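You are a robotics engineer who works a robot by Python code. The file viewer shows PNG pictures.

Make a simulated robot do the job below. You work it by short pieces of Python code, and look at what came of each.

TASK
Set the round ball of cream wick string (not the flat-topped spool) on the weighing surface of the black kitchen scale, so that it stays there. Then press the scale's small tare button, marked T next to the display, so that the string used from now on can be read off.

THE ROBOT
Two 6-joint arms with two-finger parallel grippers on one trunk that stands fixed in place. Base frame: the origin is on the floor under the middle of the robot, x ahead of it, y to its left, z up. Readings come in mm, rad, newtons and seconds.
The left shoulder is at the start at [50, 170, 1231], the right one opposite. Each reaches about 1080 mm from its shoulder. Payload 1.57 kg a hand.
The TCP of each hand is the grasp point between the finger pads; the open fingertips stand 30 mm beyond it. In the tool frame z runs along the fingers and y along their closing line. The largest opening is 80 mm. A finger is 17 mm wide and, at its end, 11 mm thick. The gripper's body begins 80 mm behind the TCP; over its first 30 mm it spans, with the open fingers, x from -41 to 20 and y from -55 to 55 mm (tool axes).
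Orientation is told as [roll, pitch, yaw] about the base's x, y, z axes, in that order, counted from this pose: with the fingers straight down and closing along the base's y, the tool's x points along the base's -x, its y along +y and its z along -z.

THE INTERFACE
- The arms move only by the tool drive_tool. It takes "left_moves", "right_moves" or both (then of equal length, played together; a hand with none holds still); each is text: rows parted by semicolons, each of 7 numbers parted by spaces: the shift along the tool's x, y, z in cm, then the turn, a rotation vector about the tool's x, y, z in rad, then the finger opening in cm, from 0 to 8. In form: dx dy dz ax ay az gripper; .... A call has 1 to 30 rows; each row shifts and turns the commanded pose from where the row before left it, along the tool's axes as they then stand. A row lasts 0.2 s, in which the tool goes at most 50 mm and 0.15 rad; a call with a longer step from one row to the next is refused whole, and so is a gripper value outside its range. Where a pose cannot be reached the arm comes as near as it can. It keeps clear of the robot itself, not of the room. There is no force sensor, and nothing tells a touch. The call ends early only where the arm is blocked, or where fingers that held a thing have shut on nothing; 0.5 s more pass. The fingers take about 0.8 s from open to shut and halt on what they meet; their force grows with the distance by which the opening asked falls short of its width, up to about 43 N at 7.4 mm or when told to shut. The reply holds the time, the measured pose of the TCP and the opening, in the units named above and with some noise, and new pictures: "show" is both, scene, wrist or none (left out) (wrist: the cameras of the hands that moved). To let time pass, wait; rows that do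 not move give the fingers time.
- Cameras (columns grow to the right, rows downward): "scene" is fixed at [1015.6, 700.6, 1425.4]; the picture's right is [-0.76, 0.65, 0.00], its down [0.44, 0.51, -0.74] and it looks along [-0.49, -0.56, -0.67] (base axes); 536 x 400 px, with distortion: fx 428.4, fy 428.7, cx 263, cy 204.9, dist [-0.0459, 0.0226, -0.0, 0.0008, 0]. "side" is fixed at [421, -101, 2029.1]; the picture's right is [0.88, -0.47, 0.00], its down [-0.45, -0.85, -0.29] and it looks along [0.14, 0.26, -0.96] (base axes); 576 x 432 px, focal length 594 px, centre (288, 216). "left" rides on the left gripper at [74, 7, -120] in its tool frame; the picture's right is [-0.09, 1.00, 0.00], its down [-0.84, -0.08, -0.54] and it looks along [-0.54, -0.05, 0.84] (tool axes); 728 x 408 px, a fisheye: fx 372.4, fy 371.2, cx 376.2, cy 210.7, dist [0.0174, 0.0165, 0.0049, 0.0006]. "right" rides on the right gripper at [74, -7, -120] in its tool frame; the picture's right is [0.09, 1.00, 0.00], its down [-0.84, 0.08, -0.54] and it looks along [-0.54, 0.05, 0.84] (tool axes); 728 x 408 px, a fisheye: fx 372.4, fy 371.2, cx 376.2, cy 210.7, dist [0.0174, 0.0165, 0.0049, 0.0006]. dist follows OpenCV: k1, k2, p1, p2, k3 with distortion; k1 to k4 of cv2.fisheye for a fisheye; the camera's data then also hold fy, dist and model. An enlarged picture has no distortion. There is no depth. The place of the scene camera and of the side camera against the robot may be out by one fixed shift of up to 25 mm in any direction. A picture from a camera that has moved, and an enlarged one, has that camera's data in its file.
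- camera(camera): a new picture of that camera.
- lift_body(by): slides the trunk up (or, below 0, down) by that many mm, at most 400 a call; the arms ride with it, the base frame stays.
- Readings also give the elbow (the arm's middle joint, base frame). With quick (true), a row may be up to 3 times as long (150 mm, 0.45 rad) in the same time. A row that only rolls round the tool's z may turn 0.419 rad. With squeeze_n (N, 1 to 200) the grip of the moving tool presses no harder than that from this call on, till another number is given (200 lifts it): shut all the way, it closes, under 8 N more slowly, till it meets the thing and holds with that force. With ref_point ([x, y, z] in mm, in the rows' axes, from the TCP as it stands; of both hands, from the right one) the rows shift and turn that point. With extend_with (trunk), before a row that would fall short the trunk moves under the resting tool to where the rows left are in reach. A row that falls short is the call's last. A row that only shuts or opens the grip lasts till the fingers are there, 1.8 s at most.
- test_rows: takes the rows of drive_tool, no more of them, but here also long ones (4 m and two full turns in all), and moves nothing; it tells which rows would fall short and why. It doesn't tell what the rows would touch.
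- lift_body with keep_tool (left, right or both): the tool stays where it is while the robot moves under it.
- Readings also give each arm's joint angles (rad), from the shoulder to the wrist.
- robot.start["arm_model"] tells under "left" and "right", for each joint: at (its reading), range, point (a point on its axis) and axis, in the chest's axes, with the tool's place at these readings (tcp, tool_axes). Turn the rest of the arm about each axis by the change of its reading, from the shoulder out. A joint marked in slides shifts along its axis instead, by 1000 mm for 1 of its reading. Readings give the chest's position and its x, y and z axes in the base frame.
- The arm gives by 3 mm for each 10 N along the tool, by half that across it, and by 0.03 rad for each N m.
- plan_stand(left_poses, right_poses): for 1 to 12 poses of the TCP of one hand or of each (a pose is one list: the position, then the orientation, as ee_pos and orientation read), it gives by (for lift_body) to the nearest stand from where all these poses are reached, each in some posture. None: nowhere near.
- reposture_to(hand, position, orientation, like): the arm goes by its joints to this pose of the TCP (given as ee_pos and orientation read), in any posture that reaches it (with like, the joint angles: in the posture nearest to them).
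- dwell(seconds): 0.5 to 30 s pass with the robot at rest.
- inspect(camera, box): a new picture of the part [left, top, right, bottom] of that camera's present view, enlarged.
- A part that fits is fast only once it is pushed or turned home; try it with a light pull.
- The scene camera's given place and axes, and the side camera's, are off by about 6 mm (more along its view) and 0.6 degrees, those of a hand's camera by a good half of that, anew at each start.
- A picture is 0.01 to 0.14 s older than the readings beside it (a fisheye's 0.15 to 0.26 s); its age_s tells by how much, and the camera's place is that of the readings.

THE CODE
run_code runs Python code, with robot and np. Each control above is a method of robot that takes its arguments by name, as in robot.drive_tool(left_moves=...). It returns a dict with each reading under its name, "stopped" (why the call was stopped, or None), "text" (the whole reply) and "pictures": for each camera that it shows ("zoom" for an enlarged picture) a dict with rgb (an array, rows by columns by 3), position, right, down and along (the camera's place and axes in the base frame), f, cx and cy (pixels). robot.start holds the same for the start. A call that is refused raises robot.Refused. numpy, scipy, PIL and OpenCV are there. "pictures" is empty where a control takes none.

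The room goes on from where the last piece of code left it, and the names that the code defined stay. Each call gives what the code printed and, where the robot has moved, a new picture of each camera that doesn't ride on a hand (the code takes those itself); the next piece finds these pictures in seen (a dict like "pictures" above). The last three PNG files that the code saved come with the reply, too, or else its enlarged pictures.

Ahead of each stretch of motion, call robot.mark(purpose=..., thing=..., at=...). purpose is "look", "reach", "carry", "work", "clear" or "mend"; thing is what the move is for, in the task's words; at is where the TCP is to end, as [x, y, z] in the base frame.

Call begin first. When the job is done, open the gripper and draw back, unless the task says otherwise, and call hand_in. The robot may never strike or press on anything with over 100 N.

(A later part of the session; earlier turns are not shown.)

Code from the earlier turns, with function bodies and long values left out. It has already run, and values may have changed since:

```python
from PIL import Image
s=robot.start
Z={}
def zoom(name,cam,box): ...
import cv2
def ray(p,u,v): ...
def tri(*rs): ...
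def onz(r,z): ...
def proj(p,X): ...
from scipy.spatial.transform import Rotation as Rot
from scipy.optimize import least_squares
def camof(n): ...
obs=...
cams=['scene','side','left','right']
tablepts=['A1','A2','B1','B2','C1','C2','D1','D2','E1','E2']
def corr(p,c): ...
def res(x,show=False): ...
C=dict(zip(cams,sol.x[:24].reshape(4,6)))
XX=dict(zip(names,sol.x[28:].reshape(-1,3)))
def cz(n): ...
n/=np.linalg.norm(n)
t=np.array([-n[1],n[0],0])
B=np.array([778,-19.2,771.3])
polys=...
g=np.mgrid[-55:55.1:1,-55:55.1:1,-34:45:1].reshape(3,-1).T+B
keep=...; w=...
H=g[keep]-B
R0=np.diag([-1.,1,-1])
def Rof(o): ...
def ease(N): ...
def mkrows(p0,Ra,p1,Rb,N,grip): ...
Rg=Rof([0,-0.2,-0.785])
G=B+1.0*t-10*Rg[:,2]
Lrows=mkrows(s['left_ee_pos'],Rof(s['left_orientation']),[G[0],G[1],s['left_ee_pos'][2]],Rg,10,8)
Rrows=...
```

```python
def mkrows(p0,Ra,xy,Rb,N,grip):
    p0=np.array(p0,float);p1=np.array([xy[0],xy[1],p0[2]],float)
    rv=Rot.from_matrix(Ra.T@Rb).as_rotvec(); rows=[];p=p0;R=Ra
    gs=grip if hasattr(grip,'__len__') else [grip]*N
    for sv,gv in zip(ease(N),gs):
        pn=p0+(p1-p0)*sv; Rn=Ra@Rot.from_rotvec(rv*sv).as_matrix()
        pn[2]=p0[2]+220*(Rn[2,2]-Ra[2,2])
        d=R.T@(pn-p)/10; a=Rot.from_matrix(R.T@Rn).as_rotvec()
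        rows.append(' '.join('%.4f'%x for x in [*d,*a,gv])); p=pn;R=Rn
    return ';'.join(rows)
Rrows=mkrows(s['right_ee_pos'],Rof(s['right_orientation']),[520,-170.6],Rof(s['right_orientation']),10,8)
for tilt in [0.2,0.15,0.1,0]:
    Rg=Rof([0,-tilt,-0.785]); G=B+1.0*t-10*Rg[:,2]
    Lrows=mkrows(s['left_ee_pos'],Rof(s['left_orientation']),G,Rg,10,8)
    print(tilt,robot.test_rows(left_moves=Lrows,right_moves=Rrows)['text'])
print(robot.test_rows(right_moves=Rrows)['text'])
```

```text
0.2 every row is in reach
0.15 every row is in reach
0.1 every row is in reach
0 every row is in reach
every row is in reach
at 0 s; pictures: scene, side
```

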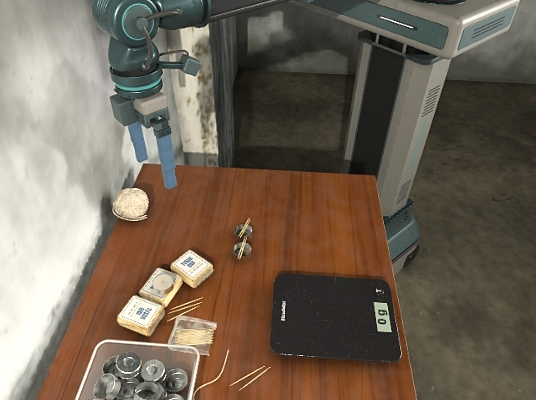

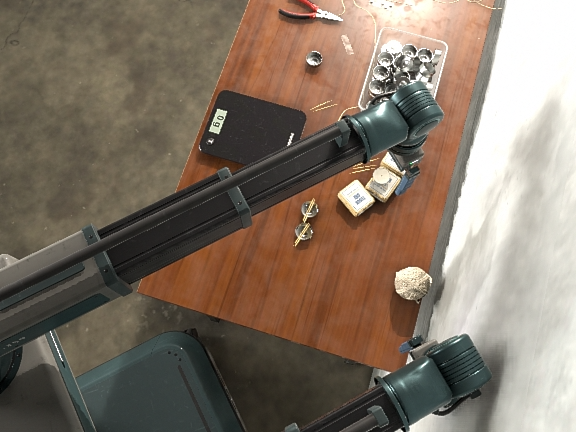

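```python
Rg=Rof([0,-0.2,-0.785]); G=B+1.0*t-10*Rg[:,2]
Lrows=mkrows(s['left_ee_pos'],Rof(s['left_orientation']),G,Rg,10,8)
robot.mark(purpose='reach',thing='ball of cream wick string',at=[round(float(x),1) for x in G])
r=robot.drive_tool(left_moves=Lrows,right_moves=Rrows); print(r['text'])
def cam(name,c):
    q=robot.camera(camera=c); p=q['pictures'][c]; Z[name]=p; Image.fromarray(p['rgb']).save(name+'.png'); return p
p=cam('l_over','left'); uv=proj(cz('l_over'),B); print(uv)
zoom('l_over2','left',[int(uv[0]-60),max(0,int(uv[1]-60)),int(uv[0]+60),int(uv[1]+60)])
```

```text
time_s: 3.0
left_ee_pos: [778.2, -16.7, 1013.6]
left_orientation: [-0.002, -0.197, -0.782]
left_finger_gap: 80.0
left_joint angles: [-0.22, 0.0, 0.159, 0.154, 0.106, -1.403, -0.571]
left_elbow: [647.6, 37.1, 1231.3]
right_ee_pos: [519.4, -170.1, 1010.6]
right_orientation: [0.001, 0.001, -0.002]
right_finger_gap: 80.1
right_joint angles: [-0.002, 0.0, 0.033, 0.033, 0.0, -1.571, 0.002]
right_elbow: [417.3, -170.4, 1231.0]
left joints allow a turn about the tool's z of: [2.443, -3.491]
right joints allow a turn about the tool's z of: [2.967, -2.967]
trunk travel left (down, up): [-736.0, 234.0]
chest position: [2.3, 0.3, 1230.3]
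chest axes: [[1.0, 0.0, -0.0013], [0.0, 1.0, 0.0002], [0.0013, -0.0002, 1.0]]
[367.86739275  27.44046515]
l_over2 (728, 728, 3) {'position': array([ 715.3,   56.3, 1115.4]), 'right': array([0.766 , 0.6427, 0.0157]), 'down': array([ 0.4546, -0.5588,  0.6936]), 'along': array([ 0.4546, -0.5242, -0.7201]), 'f': 2009.2, 'cx': 420.9, 'cy': 1353.1, 'age_s': 0.2}
at 3 s; pictures: scene, side, l_over.png, l_over2.png
```

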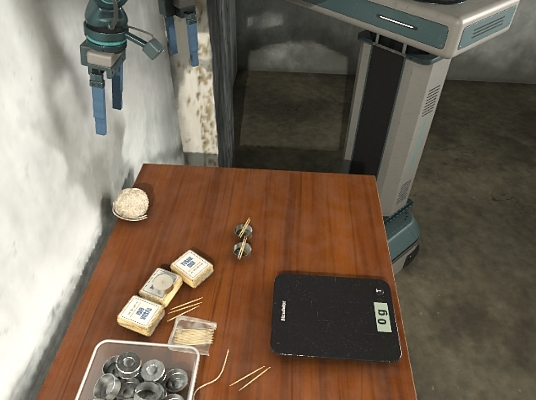

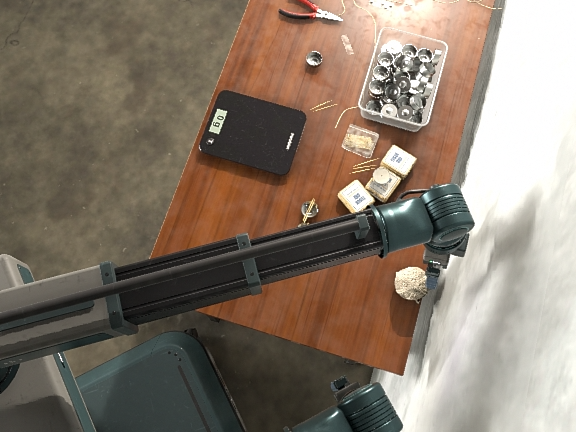

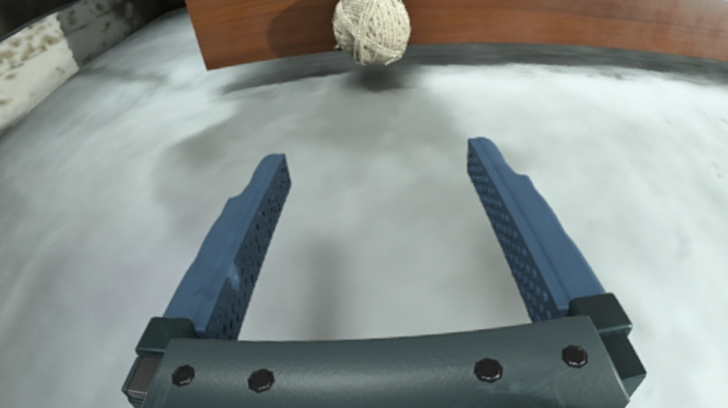

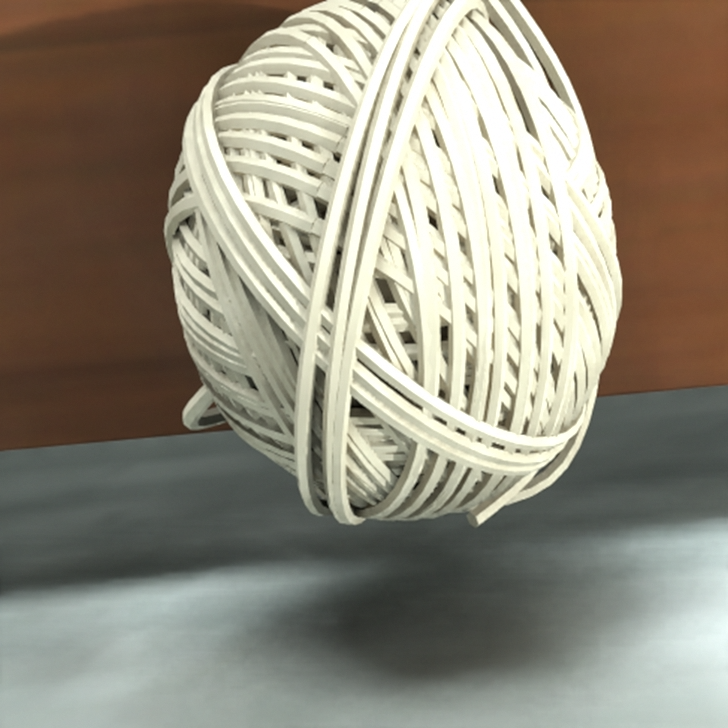

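```python
Rs=Rof(s['left_orientation'])
def lcorr(p,ori):
    M=Rof(ori)@Rs.T; c=C['left']; return corr(p,np.r_[M@c[:3],M@c[3:]])
tcp=np.array(r['left_ee_pos']);Rt=Rof(r['left_orientation'])
for nm,q in [('raw',Z['l_over2']),('corr',lcorr(Z['l_over2'],r['left_orientation']))]:
    for uv in [(164,225),(172,270),(622,290),(182,418)]:
        X=onz(ray(q,*uv),770); print(nm,uv,X,((X-tcp)@Rt[:,1]).round(1),((X-tcp)@t).round(1),((X-tcp)@n).round(1))
p=zoom('l_tips','left',[250,110,510,230])
for nm,q in [('raw',p),('corr',lcorr(p,r['left_orientation']))]:
    print(nm,[proj(q,tcp+Rt@np.array(v)).round(1) for v in [(8.5,-40,30),(-8.5,-40,30),(8.5,40,30),(-8.5,40,30)]])
zoom('sd_scale2','side',[185,80,325,185])
zoom('sd_ball2','side',[365,230,485,320])
```

```text
raw (164, 225) [746.8 -34.6 770. ] -34.4 -34.9 -9.4
raw (172, 270) [751.4 -39.1 770. ] -34.3 -34.8 -3.0
raw (622, 290) [807.8   4.1 770. ] 36.1 35.7 6.1
raw (182, 418) [765.5 -56.3 770. ] -36.6 -36.9 19.2
corr (164, 225) [748.3 -35.6 770. ] -34.0 -34.5 -7.6
corr (172, 270) [753.  -40.1 770. ] -33.9 -34.4 -1.1
corr (622, 290) [809.4   3.3 770. ] 36.7 36.2 7.8
corr (182, 418) [767.2 -57.3 770. ] -36.1 -36.4 21.1
l_tips (728, 728, 3) {'position': array([ 715.3,   56.3, 1115.4]), 'right': array([0.766 , 0.6427, 0.0157]), 'down': array([ 0.4546, -0.5588,  0.6936]), 'along': array([ 0.4546, -0.5242, -0.7201]), 'f': 978.6, 'cx': 352.3, 'cy': 479.3, 'age_s': 0.2}
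raw [array([106.3, 350.4]), array([128.3, 438.3]), array([590.9, 309.1]), array([587. , 401.4])]
corr [array([103.1, 339.8]), array([125. , 428.4]), array([587.8, 299.3]), array([583.8, 392. ])]
sd_scale2 (432, 576, 3) {'position': array([ 421. , -101. , 2029.1]), 'right': array([ 0.884 , -0.4676,  0.    ]), 'down': array([-0.4475, -0.8461, -0.2896]), 'along': array([ 0.1354,  0.256 , -0.9572]), 'f': 2441.6, 'cx': 423.8, 'cy': 559.5, 'age_s': 0.077}
sd_ball2 (432, 576, 3) {'position': array([ 421. , -101. , 2029.1]), 'right': array([ 0.884 , -0.4676,  0.    ]), 'down': array([-0.4475, -0.8461, -0.2896]), 'along': array([ 0.1354,  0.256 , -0.9572]), 'f': 2848.6, 'cx': -369.6, 'cy': -67.2, 'age_s': 0.077}
at 3 s; pictures: l_tips.png, sd_scale2.png, sd_ball2.png
```

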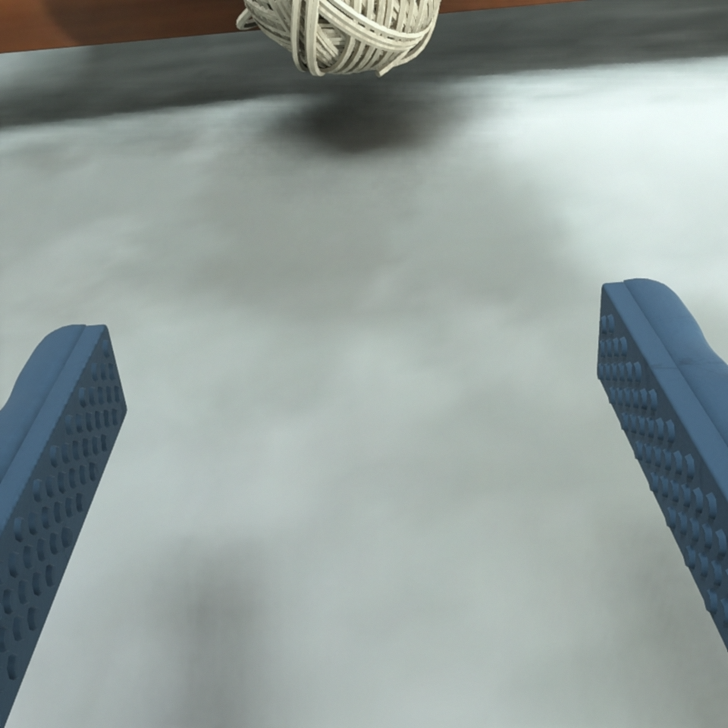

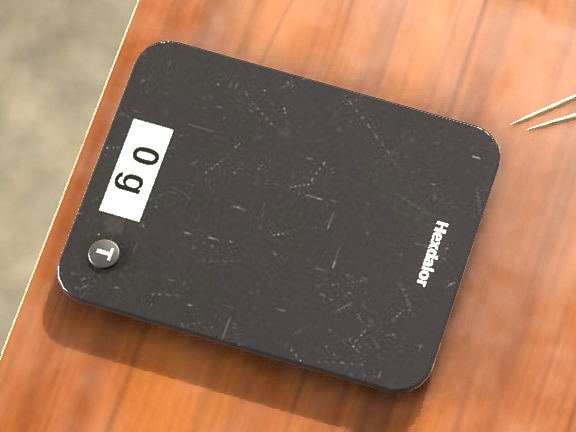

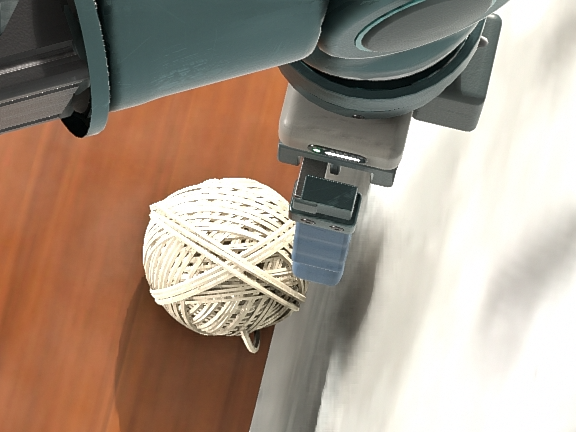

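```python
zoom('r_tips','right',[250,110,510,230])
zoom('sc_tips','scene',[60,70,160,145])
zoom('l_c2','left',[170,35,250,105])
```

```text
r_tips (728, 728, 3) {'position': array([ 443.6, -176.2, 1129.9]), 'right': array([-9.180e-02,  9.957e-01, -3.000e-04]), 'down': array([0.8373, 0.0774, 0.5411]), 'along': array([ 0.5389,  0.0494, -0.8409]), 'f': 978.6, 'cx': 352.3, 'cy': 479.3, 'age_s': 0.189}
sc_tips (396, 536, 3) {'position': array([1015.6,  700.6, 1425.4]), 'right': array([-0.7557,  0.6549,  0.    ]), 'down': array([ 0.4397,  0.5074, -0.7411]), 'along': array([-0.4853, -0.5601, -0.6714]), 'f': 2213.4, 'cx': 1067.0, 'cy': 706.1, 'age_s': 0.079}
l_c2 (728, 728, 3) {'position': array([ 715.3,   56.3, 1115.4]), 'right': array([0.766 , 0.6427, 0.0157]), 'down': array([ 0.4546, -0.5588,  0.6936]), 'along': array([ 0.4546, -0.5242, -0.7201]), 'f': 2399.8, 'cx': 1594.2, 'cy': 1409.2, 'age_s': 0.2}
at 3 s; pictures: r_tips.png, sc_tips.png, l_c2.png
```

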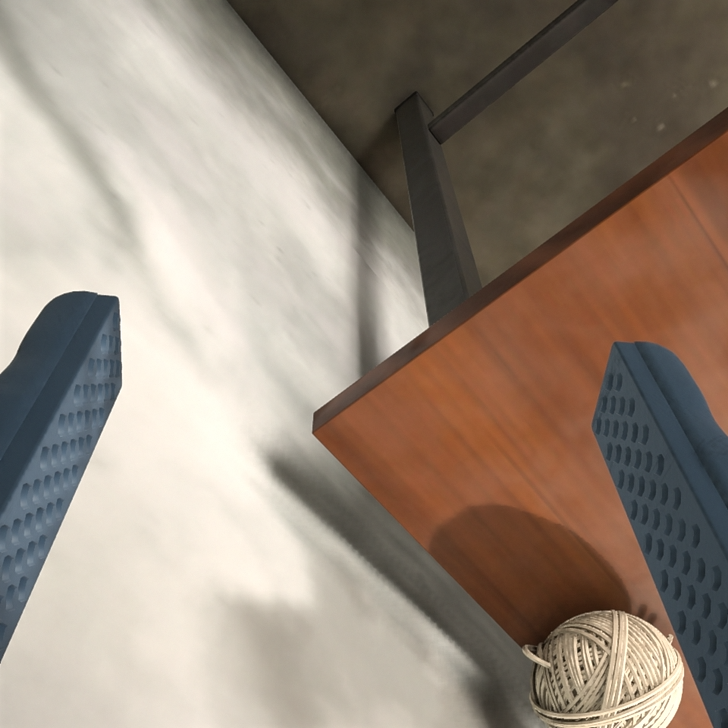

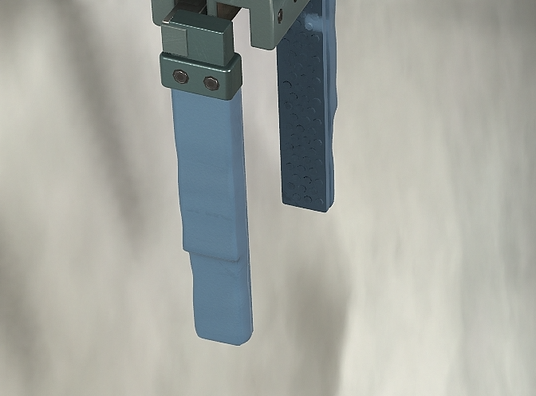

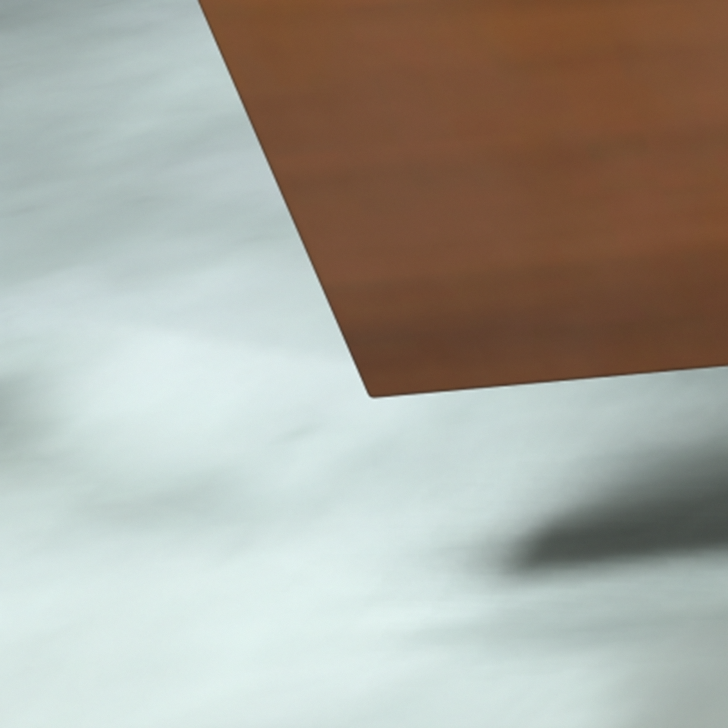

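```python
poses={'L0':(s['left_ee_pos'],s['left_orientation']),'R0':(s['right_ee_pos'],s['right_orientation']),
       'L1':(r['left_ee_pos'],r['left_orientation']),'R1':(r['right_ee_pos'],r['right_orientation'])}
picpose={k:('L0' if camof(k)=='left' else 'R0') for k in Z if camof(k) in('left','right')}
picpose.update(l_over='L1',l_over2='L1',l_tips='L1',l_c2='L1',r_tips='R1')
obs['corner']+= [('l_c2',371,398),('r_tips',312,433)]
obs['e3']+=[('l_over2',474,520)]
fobs=[('l_tips','L1',(8.5,-40,30),(106,325)),('l_tips','L1',(-8.5,-40,30),(127,411)),('l_tips','L1',(8.5,40,30),(603,284)),('l_tips','L1',(-8.5,40,30),(598,377)),
('r_tips','R1',(8.5,-40,30),(119,296)),('r_tips','R1',(-8.5,-40,30),(122,387)),('r_tips','R1',(8.5,40,30),(614,342)),('r_tips','R1',(-8.5,40,30),(592,428)),
('sc_tips','L1',(-8.5,-40,30),(283,203)),('sc_tips','L1',(8.5,-40,30),(326,212)),('sc_c','L0',(-8.5,-40,30),(177,134)),('sc_c','L0',(8.5,-40,30),(228,114))]
def BA():
    global C2,PE,FO,ZT,XX,cz
    names=list(obs); pn=list(poses); npz=len(pn)
    X0=np.array([tri(*[ray(Z[n_],u,v) for n_,u,v in obs[k]])[0] for k in names])
    def unpack(x): return dict(zip(cams,x[:24].reshape(4,6))),x[24:27],x[27],x[28:31],dict(zip(pn,x[31:31+6*npz].reshape(-1,6))),x[31+6*npz:].reshape(-1,3)
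    def getcam(n_,C,PE):
        c=camof(n_)
        if c in('scene','side'): return corr(Z[n_],C[c])
        k=picpose[n_]; M=Rof(poses[k][1]); return corr(Z[n_],np.r_[M@C[c][:3],M@C[c][3:]]+PE[k])
    def res(x,show=False):
        C,sh,zt,fo,PE,X=unpack(x); r=[]; cache={}
        def gc(n_):
            if n_ not in cache: cache[n_]=getcam(n_,C,PE)
            return cache[n_]
        for k,Xi in zip(names,X):
            for n_,u,v in obs[k]:
                e=proj(gc(n_),Xi)-[u,v]; r+=list(e/(1.0 if not k.startswith('e') else 3))
                if show and np.abs(e).max()>2: print(k,n_,e.round(1))
            if k in tablepts: r.append((Xi[2]-zt-1)/0.3)
            if k.startswith('corner'): r.append((Xi[2]-zt)/0.5)
        for n_,k,v,uv in fobs:
            Xi=np.array(poses[k][0])+Rof(poses[k][1])@(np.array(v)+fo)+PE[k][:3]
            q=gc(n_); e=proj(q,Xi)-uv; mm=np.linalg.norm(Xi-q['position'])/q['f']; r+=list(e*mm/0.9)
            if show: print('finger',n_,(e*mm).round(1))
        for c in cams:
            if c in('scene','side'): r+=list((C[c][:3]-sh)/5)+list(C[c][3:]/0.007)
            else: r+=list(C[c][:3]/3)+list(C[c][3:]/0.005)
        for k in pn: r+=list(PE[k][:3]/0.6)+list(PE[k][3:]/0.0015)
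        r+=list(sh/12)+list(fo/[1.5,0.3,1])
        return np.array(r)
    sol=least_squares(res,np.r_[np.zeros(27),740,np.zeros(3+6*npz),X0.ravel()],x_scale='jac'); res(sol.x,True)
    C2,sh,ZT,FO,PE,X=unpack(sol.x); XX=dict(zip(names,X))
    for c in cams: print(c,C2[c][:3].round(1),np.degrees(C2[c][3:]).round(2))
    sd=np.sqrt(np.diag(np.linalg.inv(sol.jac.T@sol.jac)))[31+6*npz:].reshape(-1,3)
    print('table',ZT,'finger off',FO.round(1),'cost',sol.cost)
    for k in ['T','d1','d2','d3','d4','corner']: print(k,XX[k].round(1),sd[names.index(k)].round(1))
    cz=lambda n_: getcam(n_,C2,PE)
BA()
Bn=tri(ray(cz('sc_ball'),251,201),ray(cz('sd_ball'),286,213),ray(cz('l_ball'),388,391),ray(cz('r_ball'),322,398));print(Bn)
for uv in [(164,225),(172,270),(622,290),(182,418)]:
    X=onz(ray(cz('l_over2'),*uv),Bn[0][2]); print(uv,X,((X-tcp)@t).round(1),((X-tcp)@n).round(1))
```

```text
finger l_tips [ 0.6 -0.5]
finger l_tips [0.7 0.2]
finger l_tips [-0.7 -0.3]
finger l_tips [-0.8 -0.1]
finger r_tips [0.4 0.1]
finger r_tips [0.4 0.6]
finger r_tips [-0.6 -0.2]
finger r_tips [-0.9  0.4]
finger sc_tips [-1.2  0.3]
finger sc_tips [-0.1  0.6]
finger sc_c [ 0.2 -0.7]
finger sc_c [ 0.8 -1.6]
scene [  7.7  -3.9 -13.7] [0.56 0.11 0.01]
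side [ 13.4  -0.4 -11.6] [ 0.14 -0.29 -0.04]
left [-2.6 -2.  -0.9] [-0.1  -0.19 -0.3 ]
right [-3.3 -2.2  1. ] [ 0.09  0.25 -0.15]
table 739.4868688592887 finger off [ 0.9  0.  -0.1] cost 26.46832077256497
T [544.7 480.9 760. ] [1.8 1.9 1.9]
d1 [571.4 489.7 757.6] [1.8 1.9 1.9]
d2 [553.8 506.6 758.8] [1.8 2.  1.9]
d3 [595.6 549.2 757.7] [1.9 2.1 1.9]
d4 [613.5 532.4 757.9] [1.8 2.  1.9]
corner [ 671.3 -176.6  739.3] [1.1 0.8 1.5]
(array([780.6, -21. , 772. ]), [1.0, 0.5, 1.1, 0.7])
(164, 225) [749.1 -38.5 772. ] -36.0 -5.0
(172, 270) [753.8 -42.9 772. ] -35.8 1.4
(622, 290) [8.099e+02 6.000e-01 7.720e+02] 34.7 10.0
(182, 418) [768.  -60.1 772. ] -37.8 23.6
at 3 s; pictures: none, as the robot has not moved
```

```python
B=Bn[0]
r2=robot.lift_body(by=-172); print(r2['text'])
poses['L2']=(r2['left_ee_pos'],r2['left_orientation']); poses['R2']=(r2['right_ee_pos'],r2['right_orientation'])
cam('l_mid','left'); zoom('l_mid2','left',[240,0,520,230]); cam('r_mid','right')
picpose.update(l_mid='L2',l_mid2='L2',r_mid='R2'); PE['L2']=np.zeros(6);PE['R2']=np.zeros(6)
```

```text
time_s: 5.5
left_ee_pos: [778.5, -16.1, 841.3]
left_orientation: [0.0, -0.198, -0.782]
left_finger_gap: 80.0
left_joint angles: [-0.22, 0.0, 0.159, 0.154, 0.106, -1.403, -0.571]
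left_elbow: [648.0, 35.3, 1058.7]
right_ee_pos: [516.7, -169.4, 837.4]
right_orientation: [0.001, 0.001, -0.002]
right_finger_gap: 80.1
right_joint angles: [-0.002, 0.0, 0.033, 0.033, 0.0, -1.571, 0.002]
right_elbow: [416.5, -170.7, 1059.4]
trunk travel left (down, up): [-564.0, 406.0]
chest position: [1.7, -0.8, 1059.1]
chest axes: [[1.0, 0.0, -0.0013], [0.0, 1.0, 0.0002], [0.0013, -0.0002, 1.0]]
l_mid2 (728, 728, 3) {'position': array([714.7,  57.2, 944.7]), 'right': array([0.7645, 0.6445, 0.016 ]), 'down': array([ 0.4547, -0.5566,  0.6953]), 'along': array([ 0.457 , -0.5243, -0.7185]), 'f': 826.7, 'cx': 353.0, 'cy': 616.7, 'age_s': 0.213}
at 5 s; pictures: scene, side, l_mid.png, l_mid2.png, r_mid.png
```

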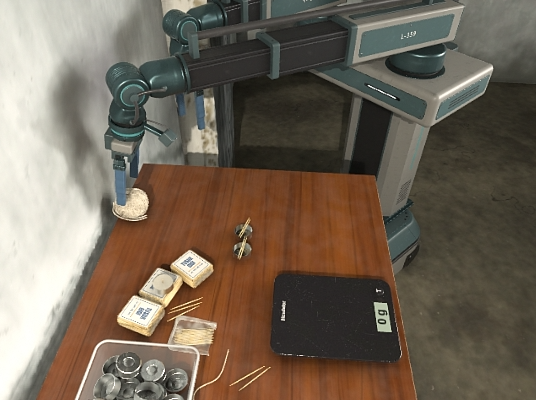

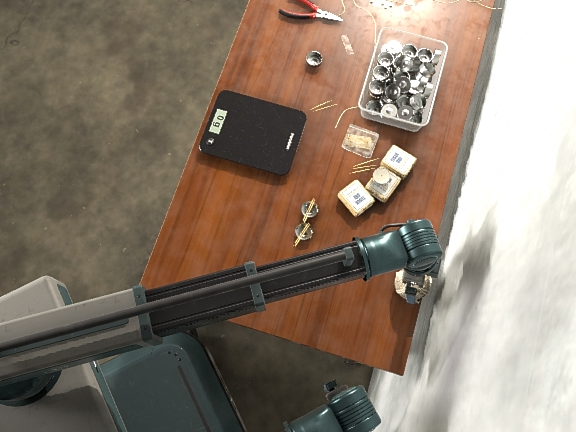

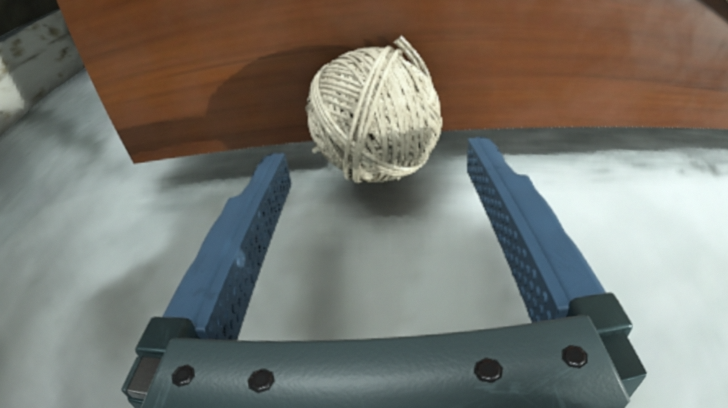

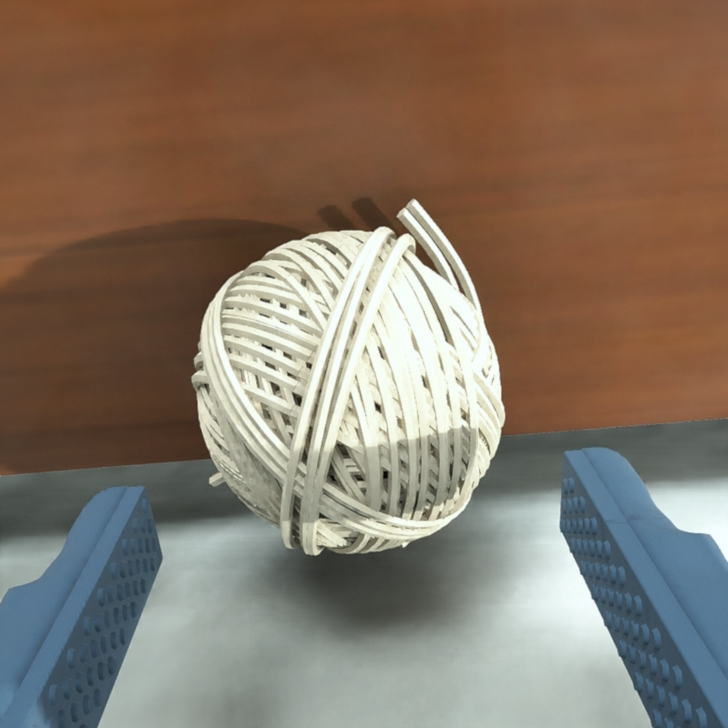

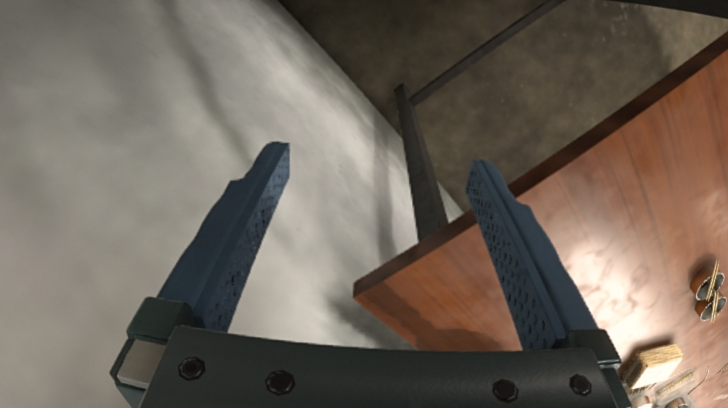

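```python
q=cz('l_mid2'); Rt=Rof(r2['left_orientation']); tcp=Z['l_mid2']['position']-Rt@np.array([74,7,-120]); print(tcp)
for uv in [(192,380),(198,410),(505,410),(209,482),(349,392)]:
    X=onz(ray(q,*uv),772); print(uv,X,((X-tcp)@t).round(1),((X-tcp)@n).round(1))
print(tri(ray(q,349,392),ray(cz('sc_ball'),251,201),ray(cz('sd_ball'),286,213)))
print(proj(cz('l_mid'),XX['corner']),proj(cz('r_mid'),XX['corner']))
q=cz('sd_scale2')
cs=[onz(ray(q,*uv),757.5) for uv in [(145,34),(507,134),(423,398),(52,295)]]; print(cs,np.mean(cs,0))
```

```text
[777.99261706 -15.5299405  841.60101659]
(192, 380) [749.7 -39.  772. ] -36.6 -3.3
(198, 410) [754.9 -44.6 772. ] -36.9 4.4
(505, 410) [810.7   1.9 772. ] 35.5 10.7
(209, 482) [768.3 -60.1 772. ] -38.3 24.8
(349, 392) [779.2 -18.2 772. ] -1.0 2.7
(array([780.9, -20.5, 770.9]), [1.9, 1.3, 0.7])
[135.34838624 163.42958244] [354.15901256 297.08096544]
[array([625.7, 595.1, 757.5]), array([780.3, 441.2, 757.5]), array([662.6, 321.5, 757.5]), array([508.3, 472.5, 757.5])] [644.225 457.575 757.5  ]
at 5 s; pictures: none, as the robot has not moved
```

```python
r3=robot.lift_body(by=-59); print(r3['left_ee_pos'],r3['stopped'])
cam('l_pre','left')
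if not r3['stopped']:
    r4=robot.drive_tool(left_moves="0 0 0 0 0 0 0",squeeze_n=15); print(r4['text'])
cam('l_grip','left'); zoom('sc_grip','scene',[75,150,195,240])
```

```text
[777.9, -16.0, 782.1] None
time_s: 8.7
left_ee_pos: [777.6, -15.6, 782.4]
left_orientation: [0.005, -0.2, -0.786]
left_finger_gap: 62.6
left_joint angles: [-0.22, 0.0, 0.159, 0.154, 0.105, -1.398, -0.574]
left_elbow: [646.1, 36.3, 1001.7]
right_ee_pos: [516.6, -168.9, 779.3]
right_orientation: [0.001, 0.001, -0.002]
right_finger_gap: 80.1
right_joint angles: [-0.002, 0.0, 0.033, 0.033, 0.0, -1.573, 0.002]
right_elbow: [419.3, -168.6, 999.5]
left joints allow a turn about the tool's z of: [2.443, -3.491]
trunk travel left (down, up): [-505.0, 465.0]
chest position: [2.1, 0.5, 1000.0]
chest axes: [[1.0, 0.0001, -0.0011], [-0.0001, 1.0, 0.0001], [0.0011, -0.0001, 1.0]]
sc_grip (396, 536, 3) {'position': array([1015.6,  700.6, 1425.4]), 'right': array([-0.7557,  0.6549,  0.    ]), 'down': array([ 0.4397,  0.5074, -0.7411]), 'along': array([-0.4853, -0.5601, -0.6714]), 'f': 1867.9, 'cx': 830.3, 'cy': 241.3, 'age_s': 0.065}
at 9 s; pictures: scene, side, l_pre.png, l_grip.png, sc_grip.png
```

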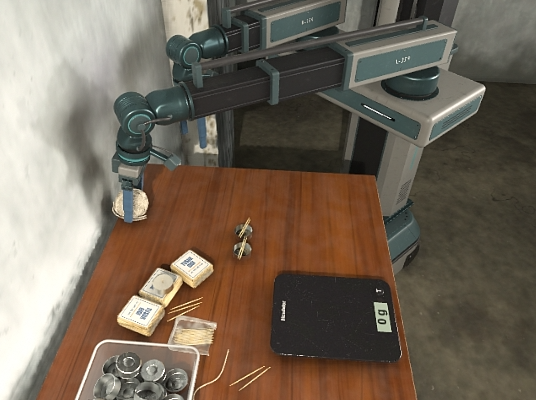

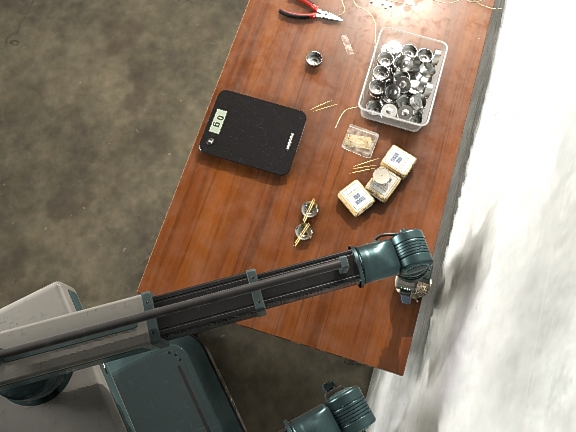

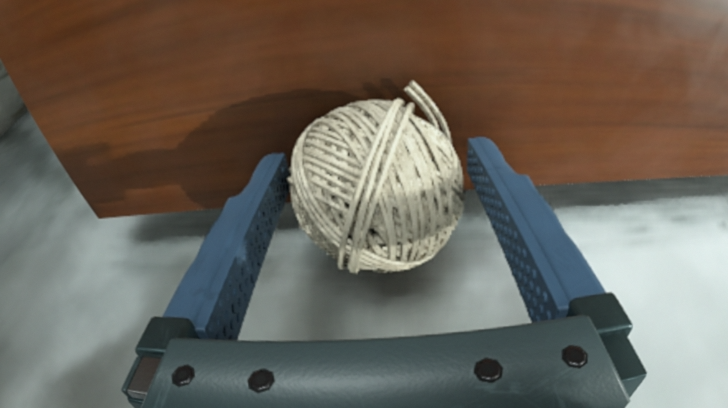

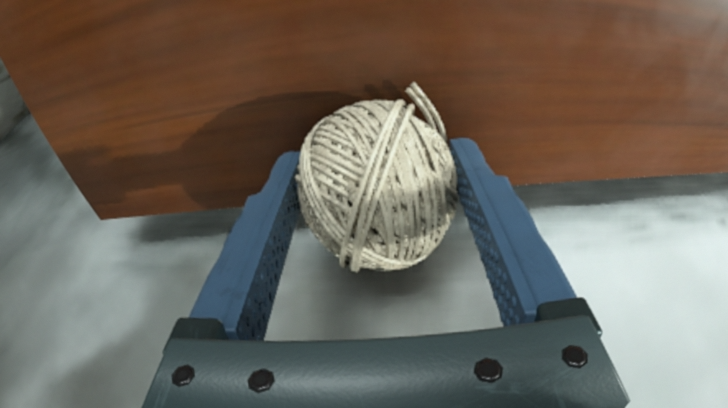

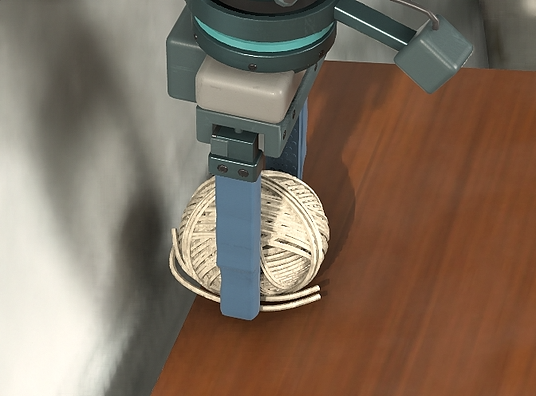

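```python
Rp=Rof([0,-0.2,-0.2]); PL=np.array([655.,444.,800.5])
robot.mark(purpose='carry',thing='ball of cream wick string',at=[float(x) for x in PL])
r5=robot.lift_body(by=85); print(r5['left_ee_pos'],r5['left_finger_gap'],r5['stopped'])
rows=mkrows([777.8,-16.2,r5['left_ee_pos'][2]],Rg,PL,Rp,18,0)
tt=robot.test_rows(left_moves=rows)['text']; print(tt)
if r5['left_finger_gap']>55 and 'every row' in tt and not r5['stopped']:
    r6=robot.drive_tool(left_moves=rows); print(r6['text'])
cam('l_sc','left'); zoom('sc_hov','scene',[250,220,430,370])
```

```text
[778.1, -16.8, 866.8] 54.0 None
every row is in reach
sc_hov (396, 536, 3) {'position': array([1015.6,  700.6, 1425.4]), 'right': array([-0.7557,  0.6549,  0.    ]), 'down': array([ 0.4397,  0.5074, -0.7411]), 'along': array([-0.4853, -0.5601, -0.6714]), 'f': 1116.6, 'cx': 65.0, 'cy': -39.4, 'age_s': 0.082}
at 10 s; pictures: scene, side, l_sc.png, sc_hov.png
```

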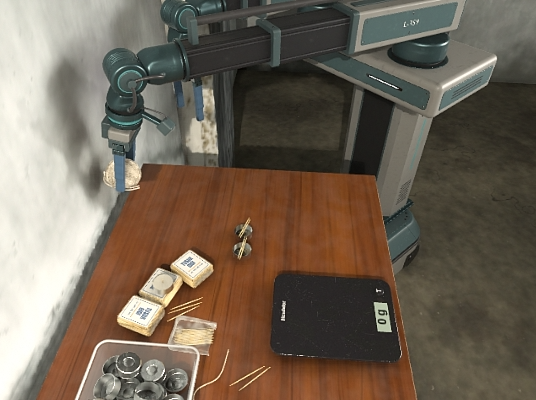

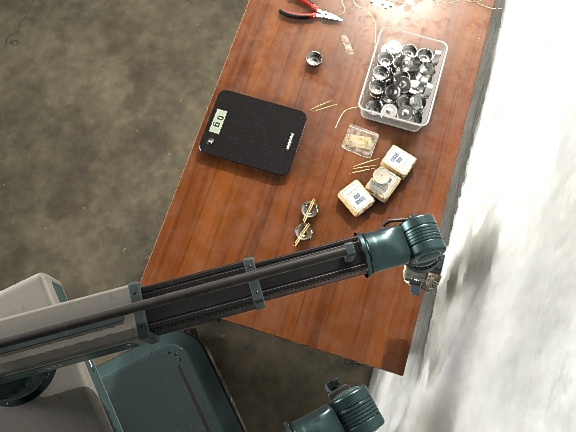

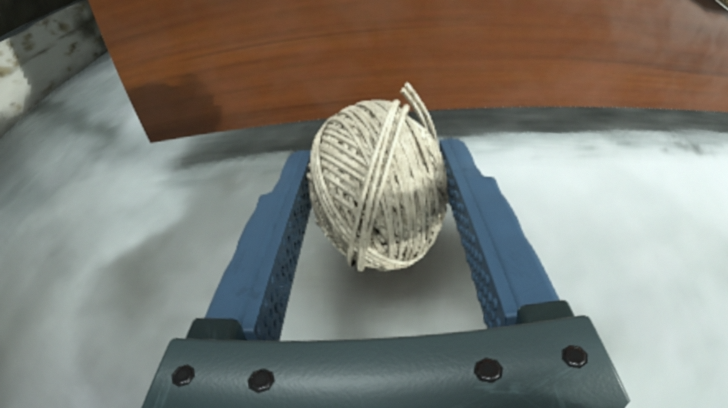

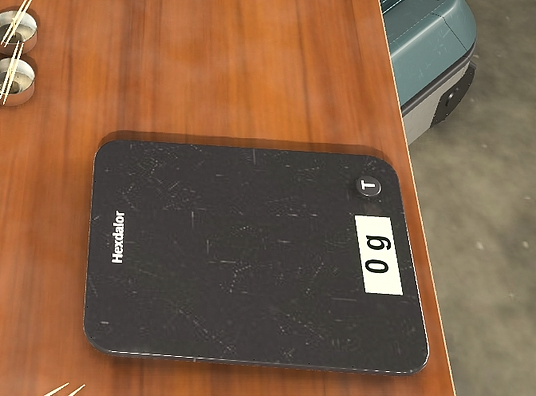

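```python
r6=robot.drive_tool(left_moves=rows,squeeze_n=9); print(r6['text'])
cam('l_sc','left'); zoom('sc_hov','scene',[250,220,430,370])
```

```text
time_s: 14.4
left_ee_pos: [653.7, 445.5, 867.4]
left_orientation: [-0.003, -0.198, -0.202]
left_finger_gap: 52.8
left_joint angles: [0.469, 0.0, 0.117, 0.112, 0.127, -1.417, -0.682]
left_elbow: [518.4, 409.5, 1084.7]
right_ee_pos: [518.8, -169.2, 863.3]
right_orientation: [0.001, 0.001, -0.002]
right_finger_gap: 80.1
right_joint angles: [-0.002, 0.0, 0.033, 0.033, 0.0, -1.573, 0.002]
right_elbow: [420.5, -169.5, 1084.4]
left joints allow a turn about the tool's z of: [2.269, -3.665]
trunk travel left (down, up): [-590.0, 380.0]
chest position: [2.0, -0.5, 1084.0]
chest axes: [[1.0, 0.0, -0.0012], [0.0, 1.0, -0.0005], [0.0012, 0.0005, 1.0]]
sc_hov (396, 536, 3) {'position': array([1015.6,  700.6, 1425.4]), 'right': array([-0.7557,  0.6549,  0.    ]), 'down': array([ 0.4397,  0.5074, -0.7411]), 'along': array([-0.4853, -0.5601, -0.6714]), 'f': 1116.6, 'cx': 65.0, 'cy': -39.4, 'age_s': 0.115}
at 14 s; pictures: scene, side, l_sc.png, sc_hov.png
```

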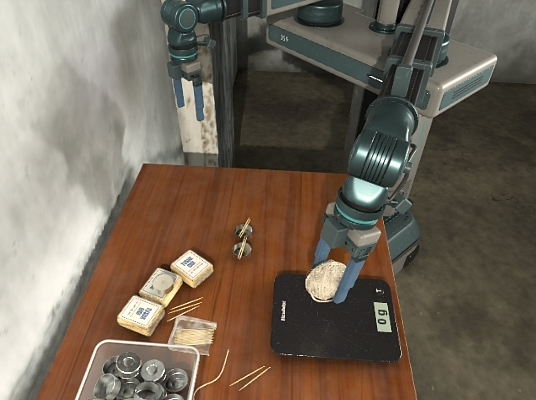

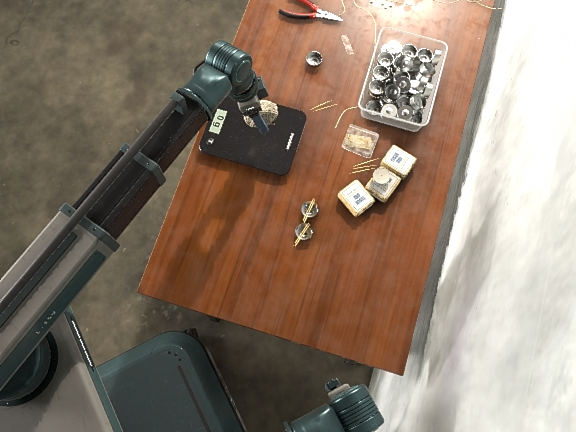

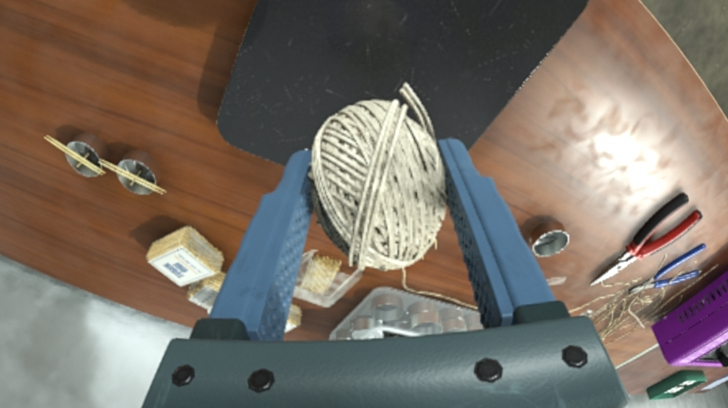

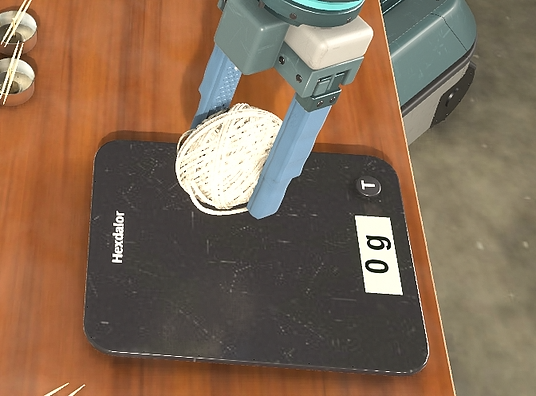

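```python
zoom('l_cups','left',[30,110,180,220]); poses['L3']=(r6['left_ee_pos'],r6['left_orientation']); picpose['l_cups']='L3'
r7=robot.lift_body(by=-66.5); print(r7['left_ee_pos'],r7['left_finger_gap'],r7['stopped'],r7['trunk travel left (down, up)'])
cam('l_dn','left'); zoom('sc_dn','scene',[260,250,420,370])
```

```text
l_cups (728, 728, 3) {'position': array([561.5, 472.7, 970.2]), 'right': array([0.2892, 0.9571, 0.0159]), 'down': array([ 0.6843, -0.2183,  0.6957]), 'along': array([ 0.6693, -0.1903, -0.7181]), 'f': 993.6, 'cx': 1301.9, 'cy': 536.8, 'age_s': 0.203}
[655.0, 444.6, 801.1] 53.2 None [-523.0, 447.0]
sc_dn (396, 536, 3) {'position': array([1015.6,  700.6, 1425.4]), 'right': array([-0.7557,  0.6549,  0.    ]), 'down': array([ 0.4397,  0.5074, -0.7411]), 'along': array([-0.4853, -0.5601, -0.6714]), 'f': 1392.8, 'cx': 15.1, 'cy': -146.8, 'age_s': 0.065}
at 16 s; pictures: scene, side, l_cups.png, l_dn.png, sc_dn.png
```

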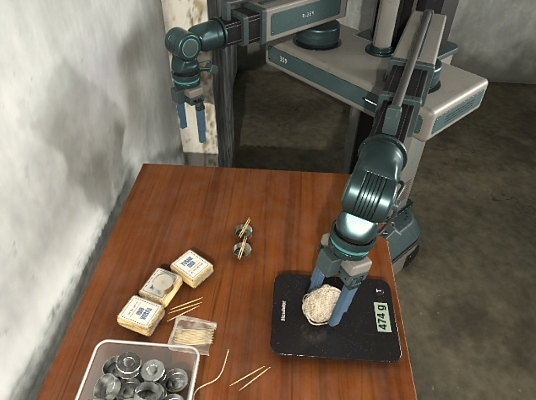

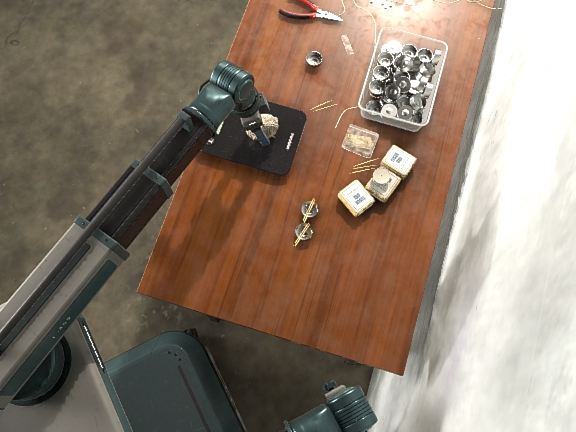

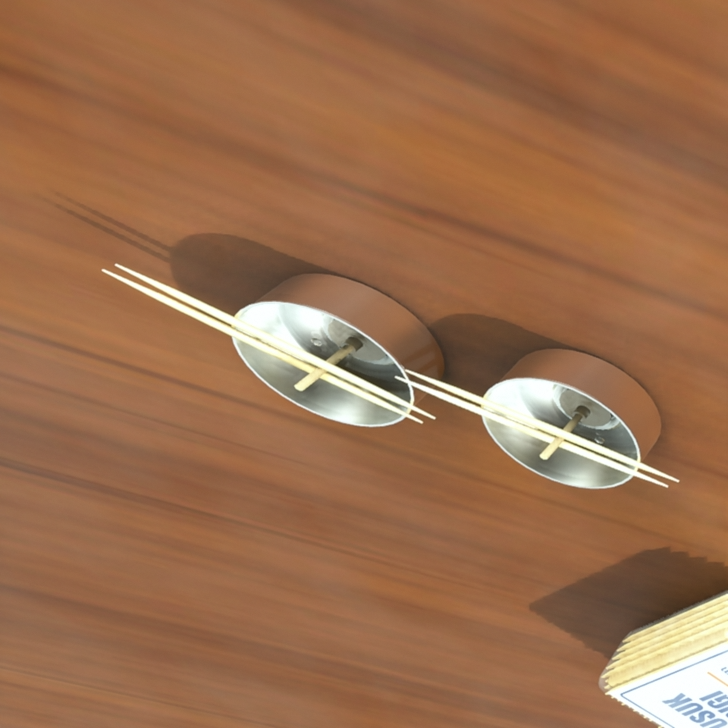

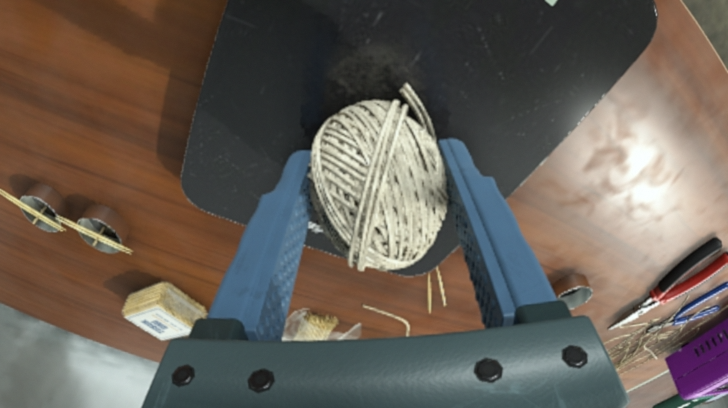

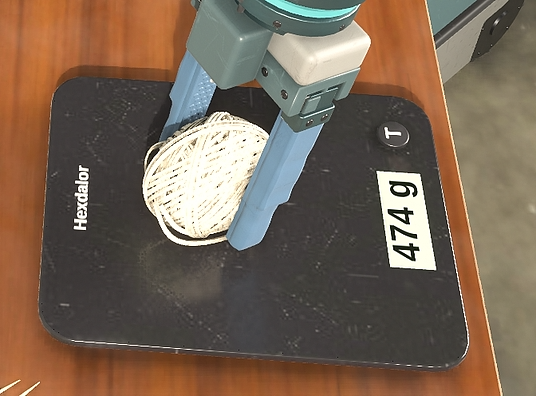

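```python
robot.mark(purpose='clear',thing='ball of cream wick string',at=[655,444.6,873])
r8=robot.drive_tool(left_moves="0 0 0 0 0 0 8"); print(r8['text'])
poses['L4']=(r8['left_ee_pos'],r8['left_orientation'])
cam('l_rel','left'); zoom('sc_rel','scene',[260,250,420,370]); zoom('l_picks','left',[340,250,480,350]); picpose.update(l_rel='L4',l_picks='L4')
```

```text
time_s: 16.7
left_ee_pos: [654.7, 444.4, 800.9]
left_orientation: [-0.001, -0.198, -0.202]
left_finger_gap: 79.8
left_joint angles: [0.469, 0.0, 0.117, 0.112, 0.126, -1.414, -0.681]
left_elbow: [518.3, 407.0, 1020.6]
right_ee_pos: [518.3, -168.6, 797.2]
right_orientation: [0.001, 0.001, -0.002]
right_finger_gap: 80.1
right_joint angles: [-0.002, 0.0, 0.033, 0.033, 0.0, -1.573, 0.002]
right_elbow: [420.1, -170.8, 1018.5]
left joints allow a turn about the tool's z of: [2.269, -3.665]
trunk travel left (down, up): [-523.0, 447.0]
chest position: [0.7, 1.0, 1018.4]
chest axes: [[1.0, 0.0, -0.0011], [0.0, 1.0, -0.0004], [0.0011, 0.0004, 1.0]]
sc_rel (396, 536, 3) {'position': array([1015.6,  700.6, 1425.4]), 'right': array([-0.7557,  0.6549,  0.    ]), 'down': array([ 0.4397,  0.5074, -0.7411]), 'along': array([-0.4853, -0.5601, -0.6714]), 'f': 1392.8, 'cx': 15.1, 'cy': -146.8, 'age_s': 0.065}
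l_picks (728, 728, 3) {'position': array([561.4, 471.8, 904.5]), 'right': array([0.2891, 0.9571, 0.0188]), 'down': array([ 0.6827, -0.22  ,  0.6968]), 'along': array([ 0.6711, -0.1886, -0.7171]), 'f': 1814.5, 'cx': 184.7, 'cy': -98.2, 'age_s': 0.186}
at 17 s; pictures: scene, side, l_rel.png, sc_rel.png, l_picks.png
```

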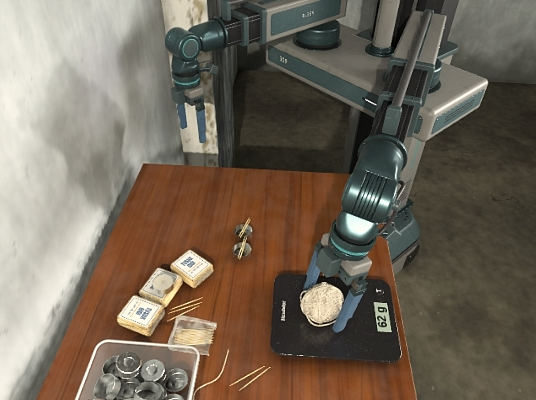

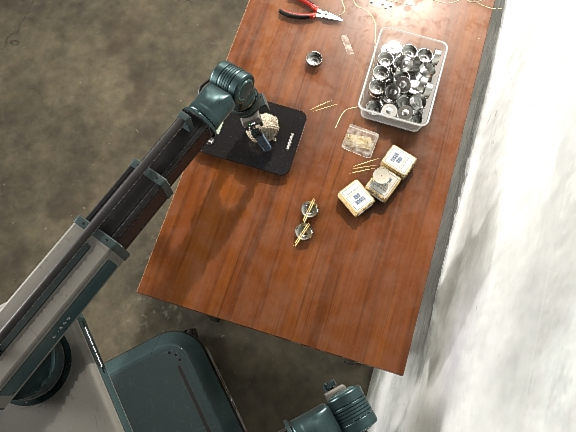

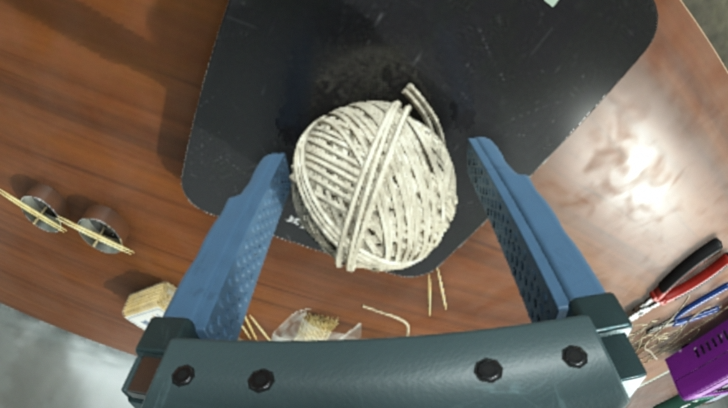

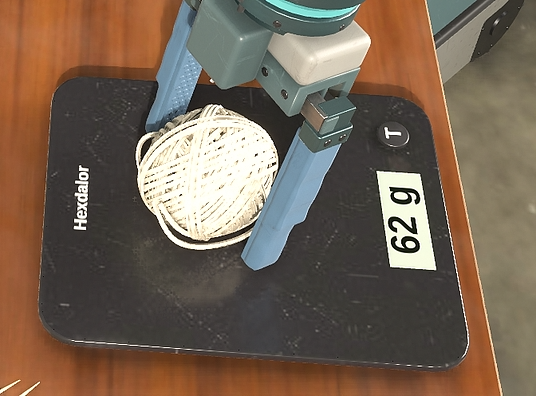

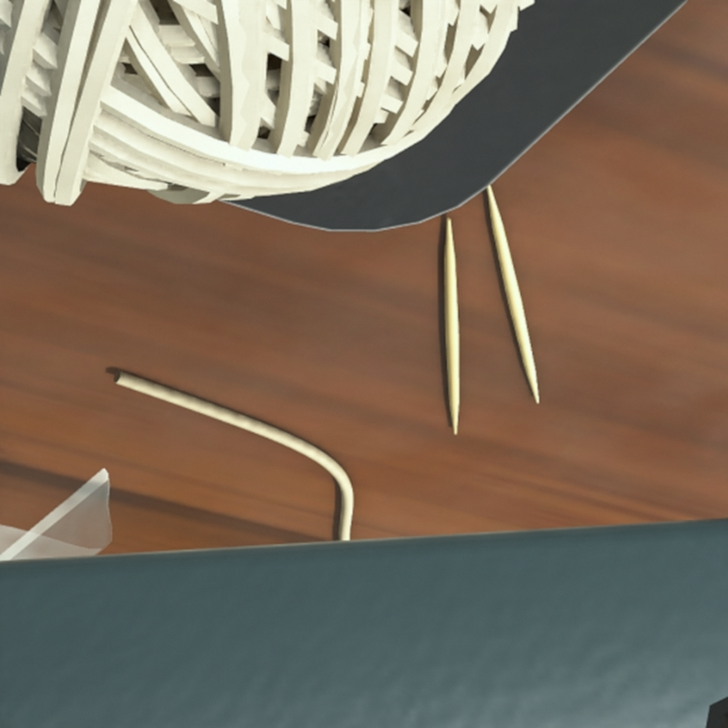

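```python
obs['A1']+=[('l_picks',449,217)];obs['A2']+=[('l_picks',456,434)];obs['B2']+=[('l_picks',538,403)];obs['str']+=[('l_picks',117,379)]
obs['G1']+=[('l_cups',102,270)];obs['G2']+=[('l_cups',115,264.5)];obs['F1']+=[('l_cups',668,486)];obs['F2']+=[('l_cups',679,481)]
obs['d4']+=[('l_rel',552.5,6)]
obs['corner']+=[('l_mid',134,163),('r_mid',353,297)]
BA()
zoom('sc_T','scene',[355,272,405,310]); zoom('l_rel2','left',[250,70,510,290])
```

```text
e3 l_over2 [2.3 0.4]
finger l_tips [ 0.5 -0.7]
finger l_tips [0.6 0.1]
finger l_tips [-0.6 -0.5]
finger l_tips [-0.7 -0.2]
finger r_tips [0.3 0.1]
finger r_tips [0.3 0.6]
finger r_tips [-0.7 -0.1]
finger r_tips [-0.9  0.5]
finger sc_tips [-1.3  0.3]
finger sc_tips [-0.2  0.6]
finger sc_c [ 0.  -0.7]
finger sc_c [ 0.7 -1.6]
scene [  7.6  -3.8 -13.1] [0.62 0.17 0.06]
side [ 13.4   0.7 -10.3] [ 0.09 -0.26  0.01]
left [-3.4 -2.1 -0.8] [-0.12  0.02 -0.35]
right [-3.2 -2.2  1.2] [ 0.05  0.25 -0.21]
table 739.5715068656958 finger off [0.9 0.1 0. ] cost 30.770813804457912
T [543.7 481.1 760.4] [1.3 1.  1.6]
d1 [570.4 489.9 758. ] [1.3 1.  1.6]
d2 [552.7 506.8 759.1] [1.3 1.  1.6]
d3 [594.5 549.4 758. ] [1.3 1.1 1.6]
d4 [612.2 532.7 757.9] [1.2 1.  1.5]
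corner [ 671.1 -176.3  739.3] [1.  0.7 1.2]
sc_T (396, 536, 3) {'position': array([1015.6,  700.6, 1425.4]), 'right': array([-0.7557,  0.6549,  0.    ]), 'down': array([ 0.4397,  0.5074, -0.7411]), 'along': array([-0.4853, -0.5601, -0.6714]), 'f': 4402.4, 'cx': -940.3, 'cy': -691.2, 'age_s': 0.065}
l_rel2 (728, 728, 3) {'position': array([561.4, 471.8, 904.5]), 'right': array([0.2891, 0.9571, 0.0188]), 'down': array([ 0.6827, -0.22  ,  0.6968]), 'along': array([ 0.6711, -0.1886, -0.7171]), 'f': 955.1, 'cx': 352.4, 'cy': 453.9, 'age_s': 0.186}
at 17 s; pictures: sc_T.png, l_rel2.png
```

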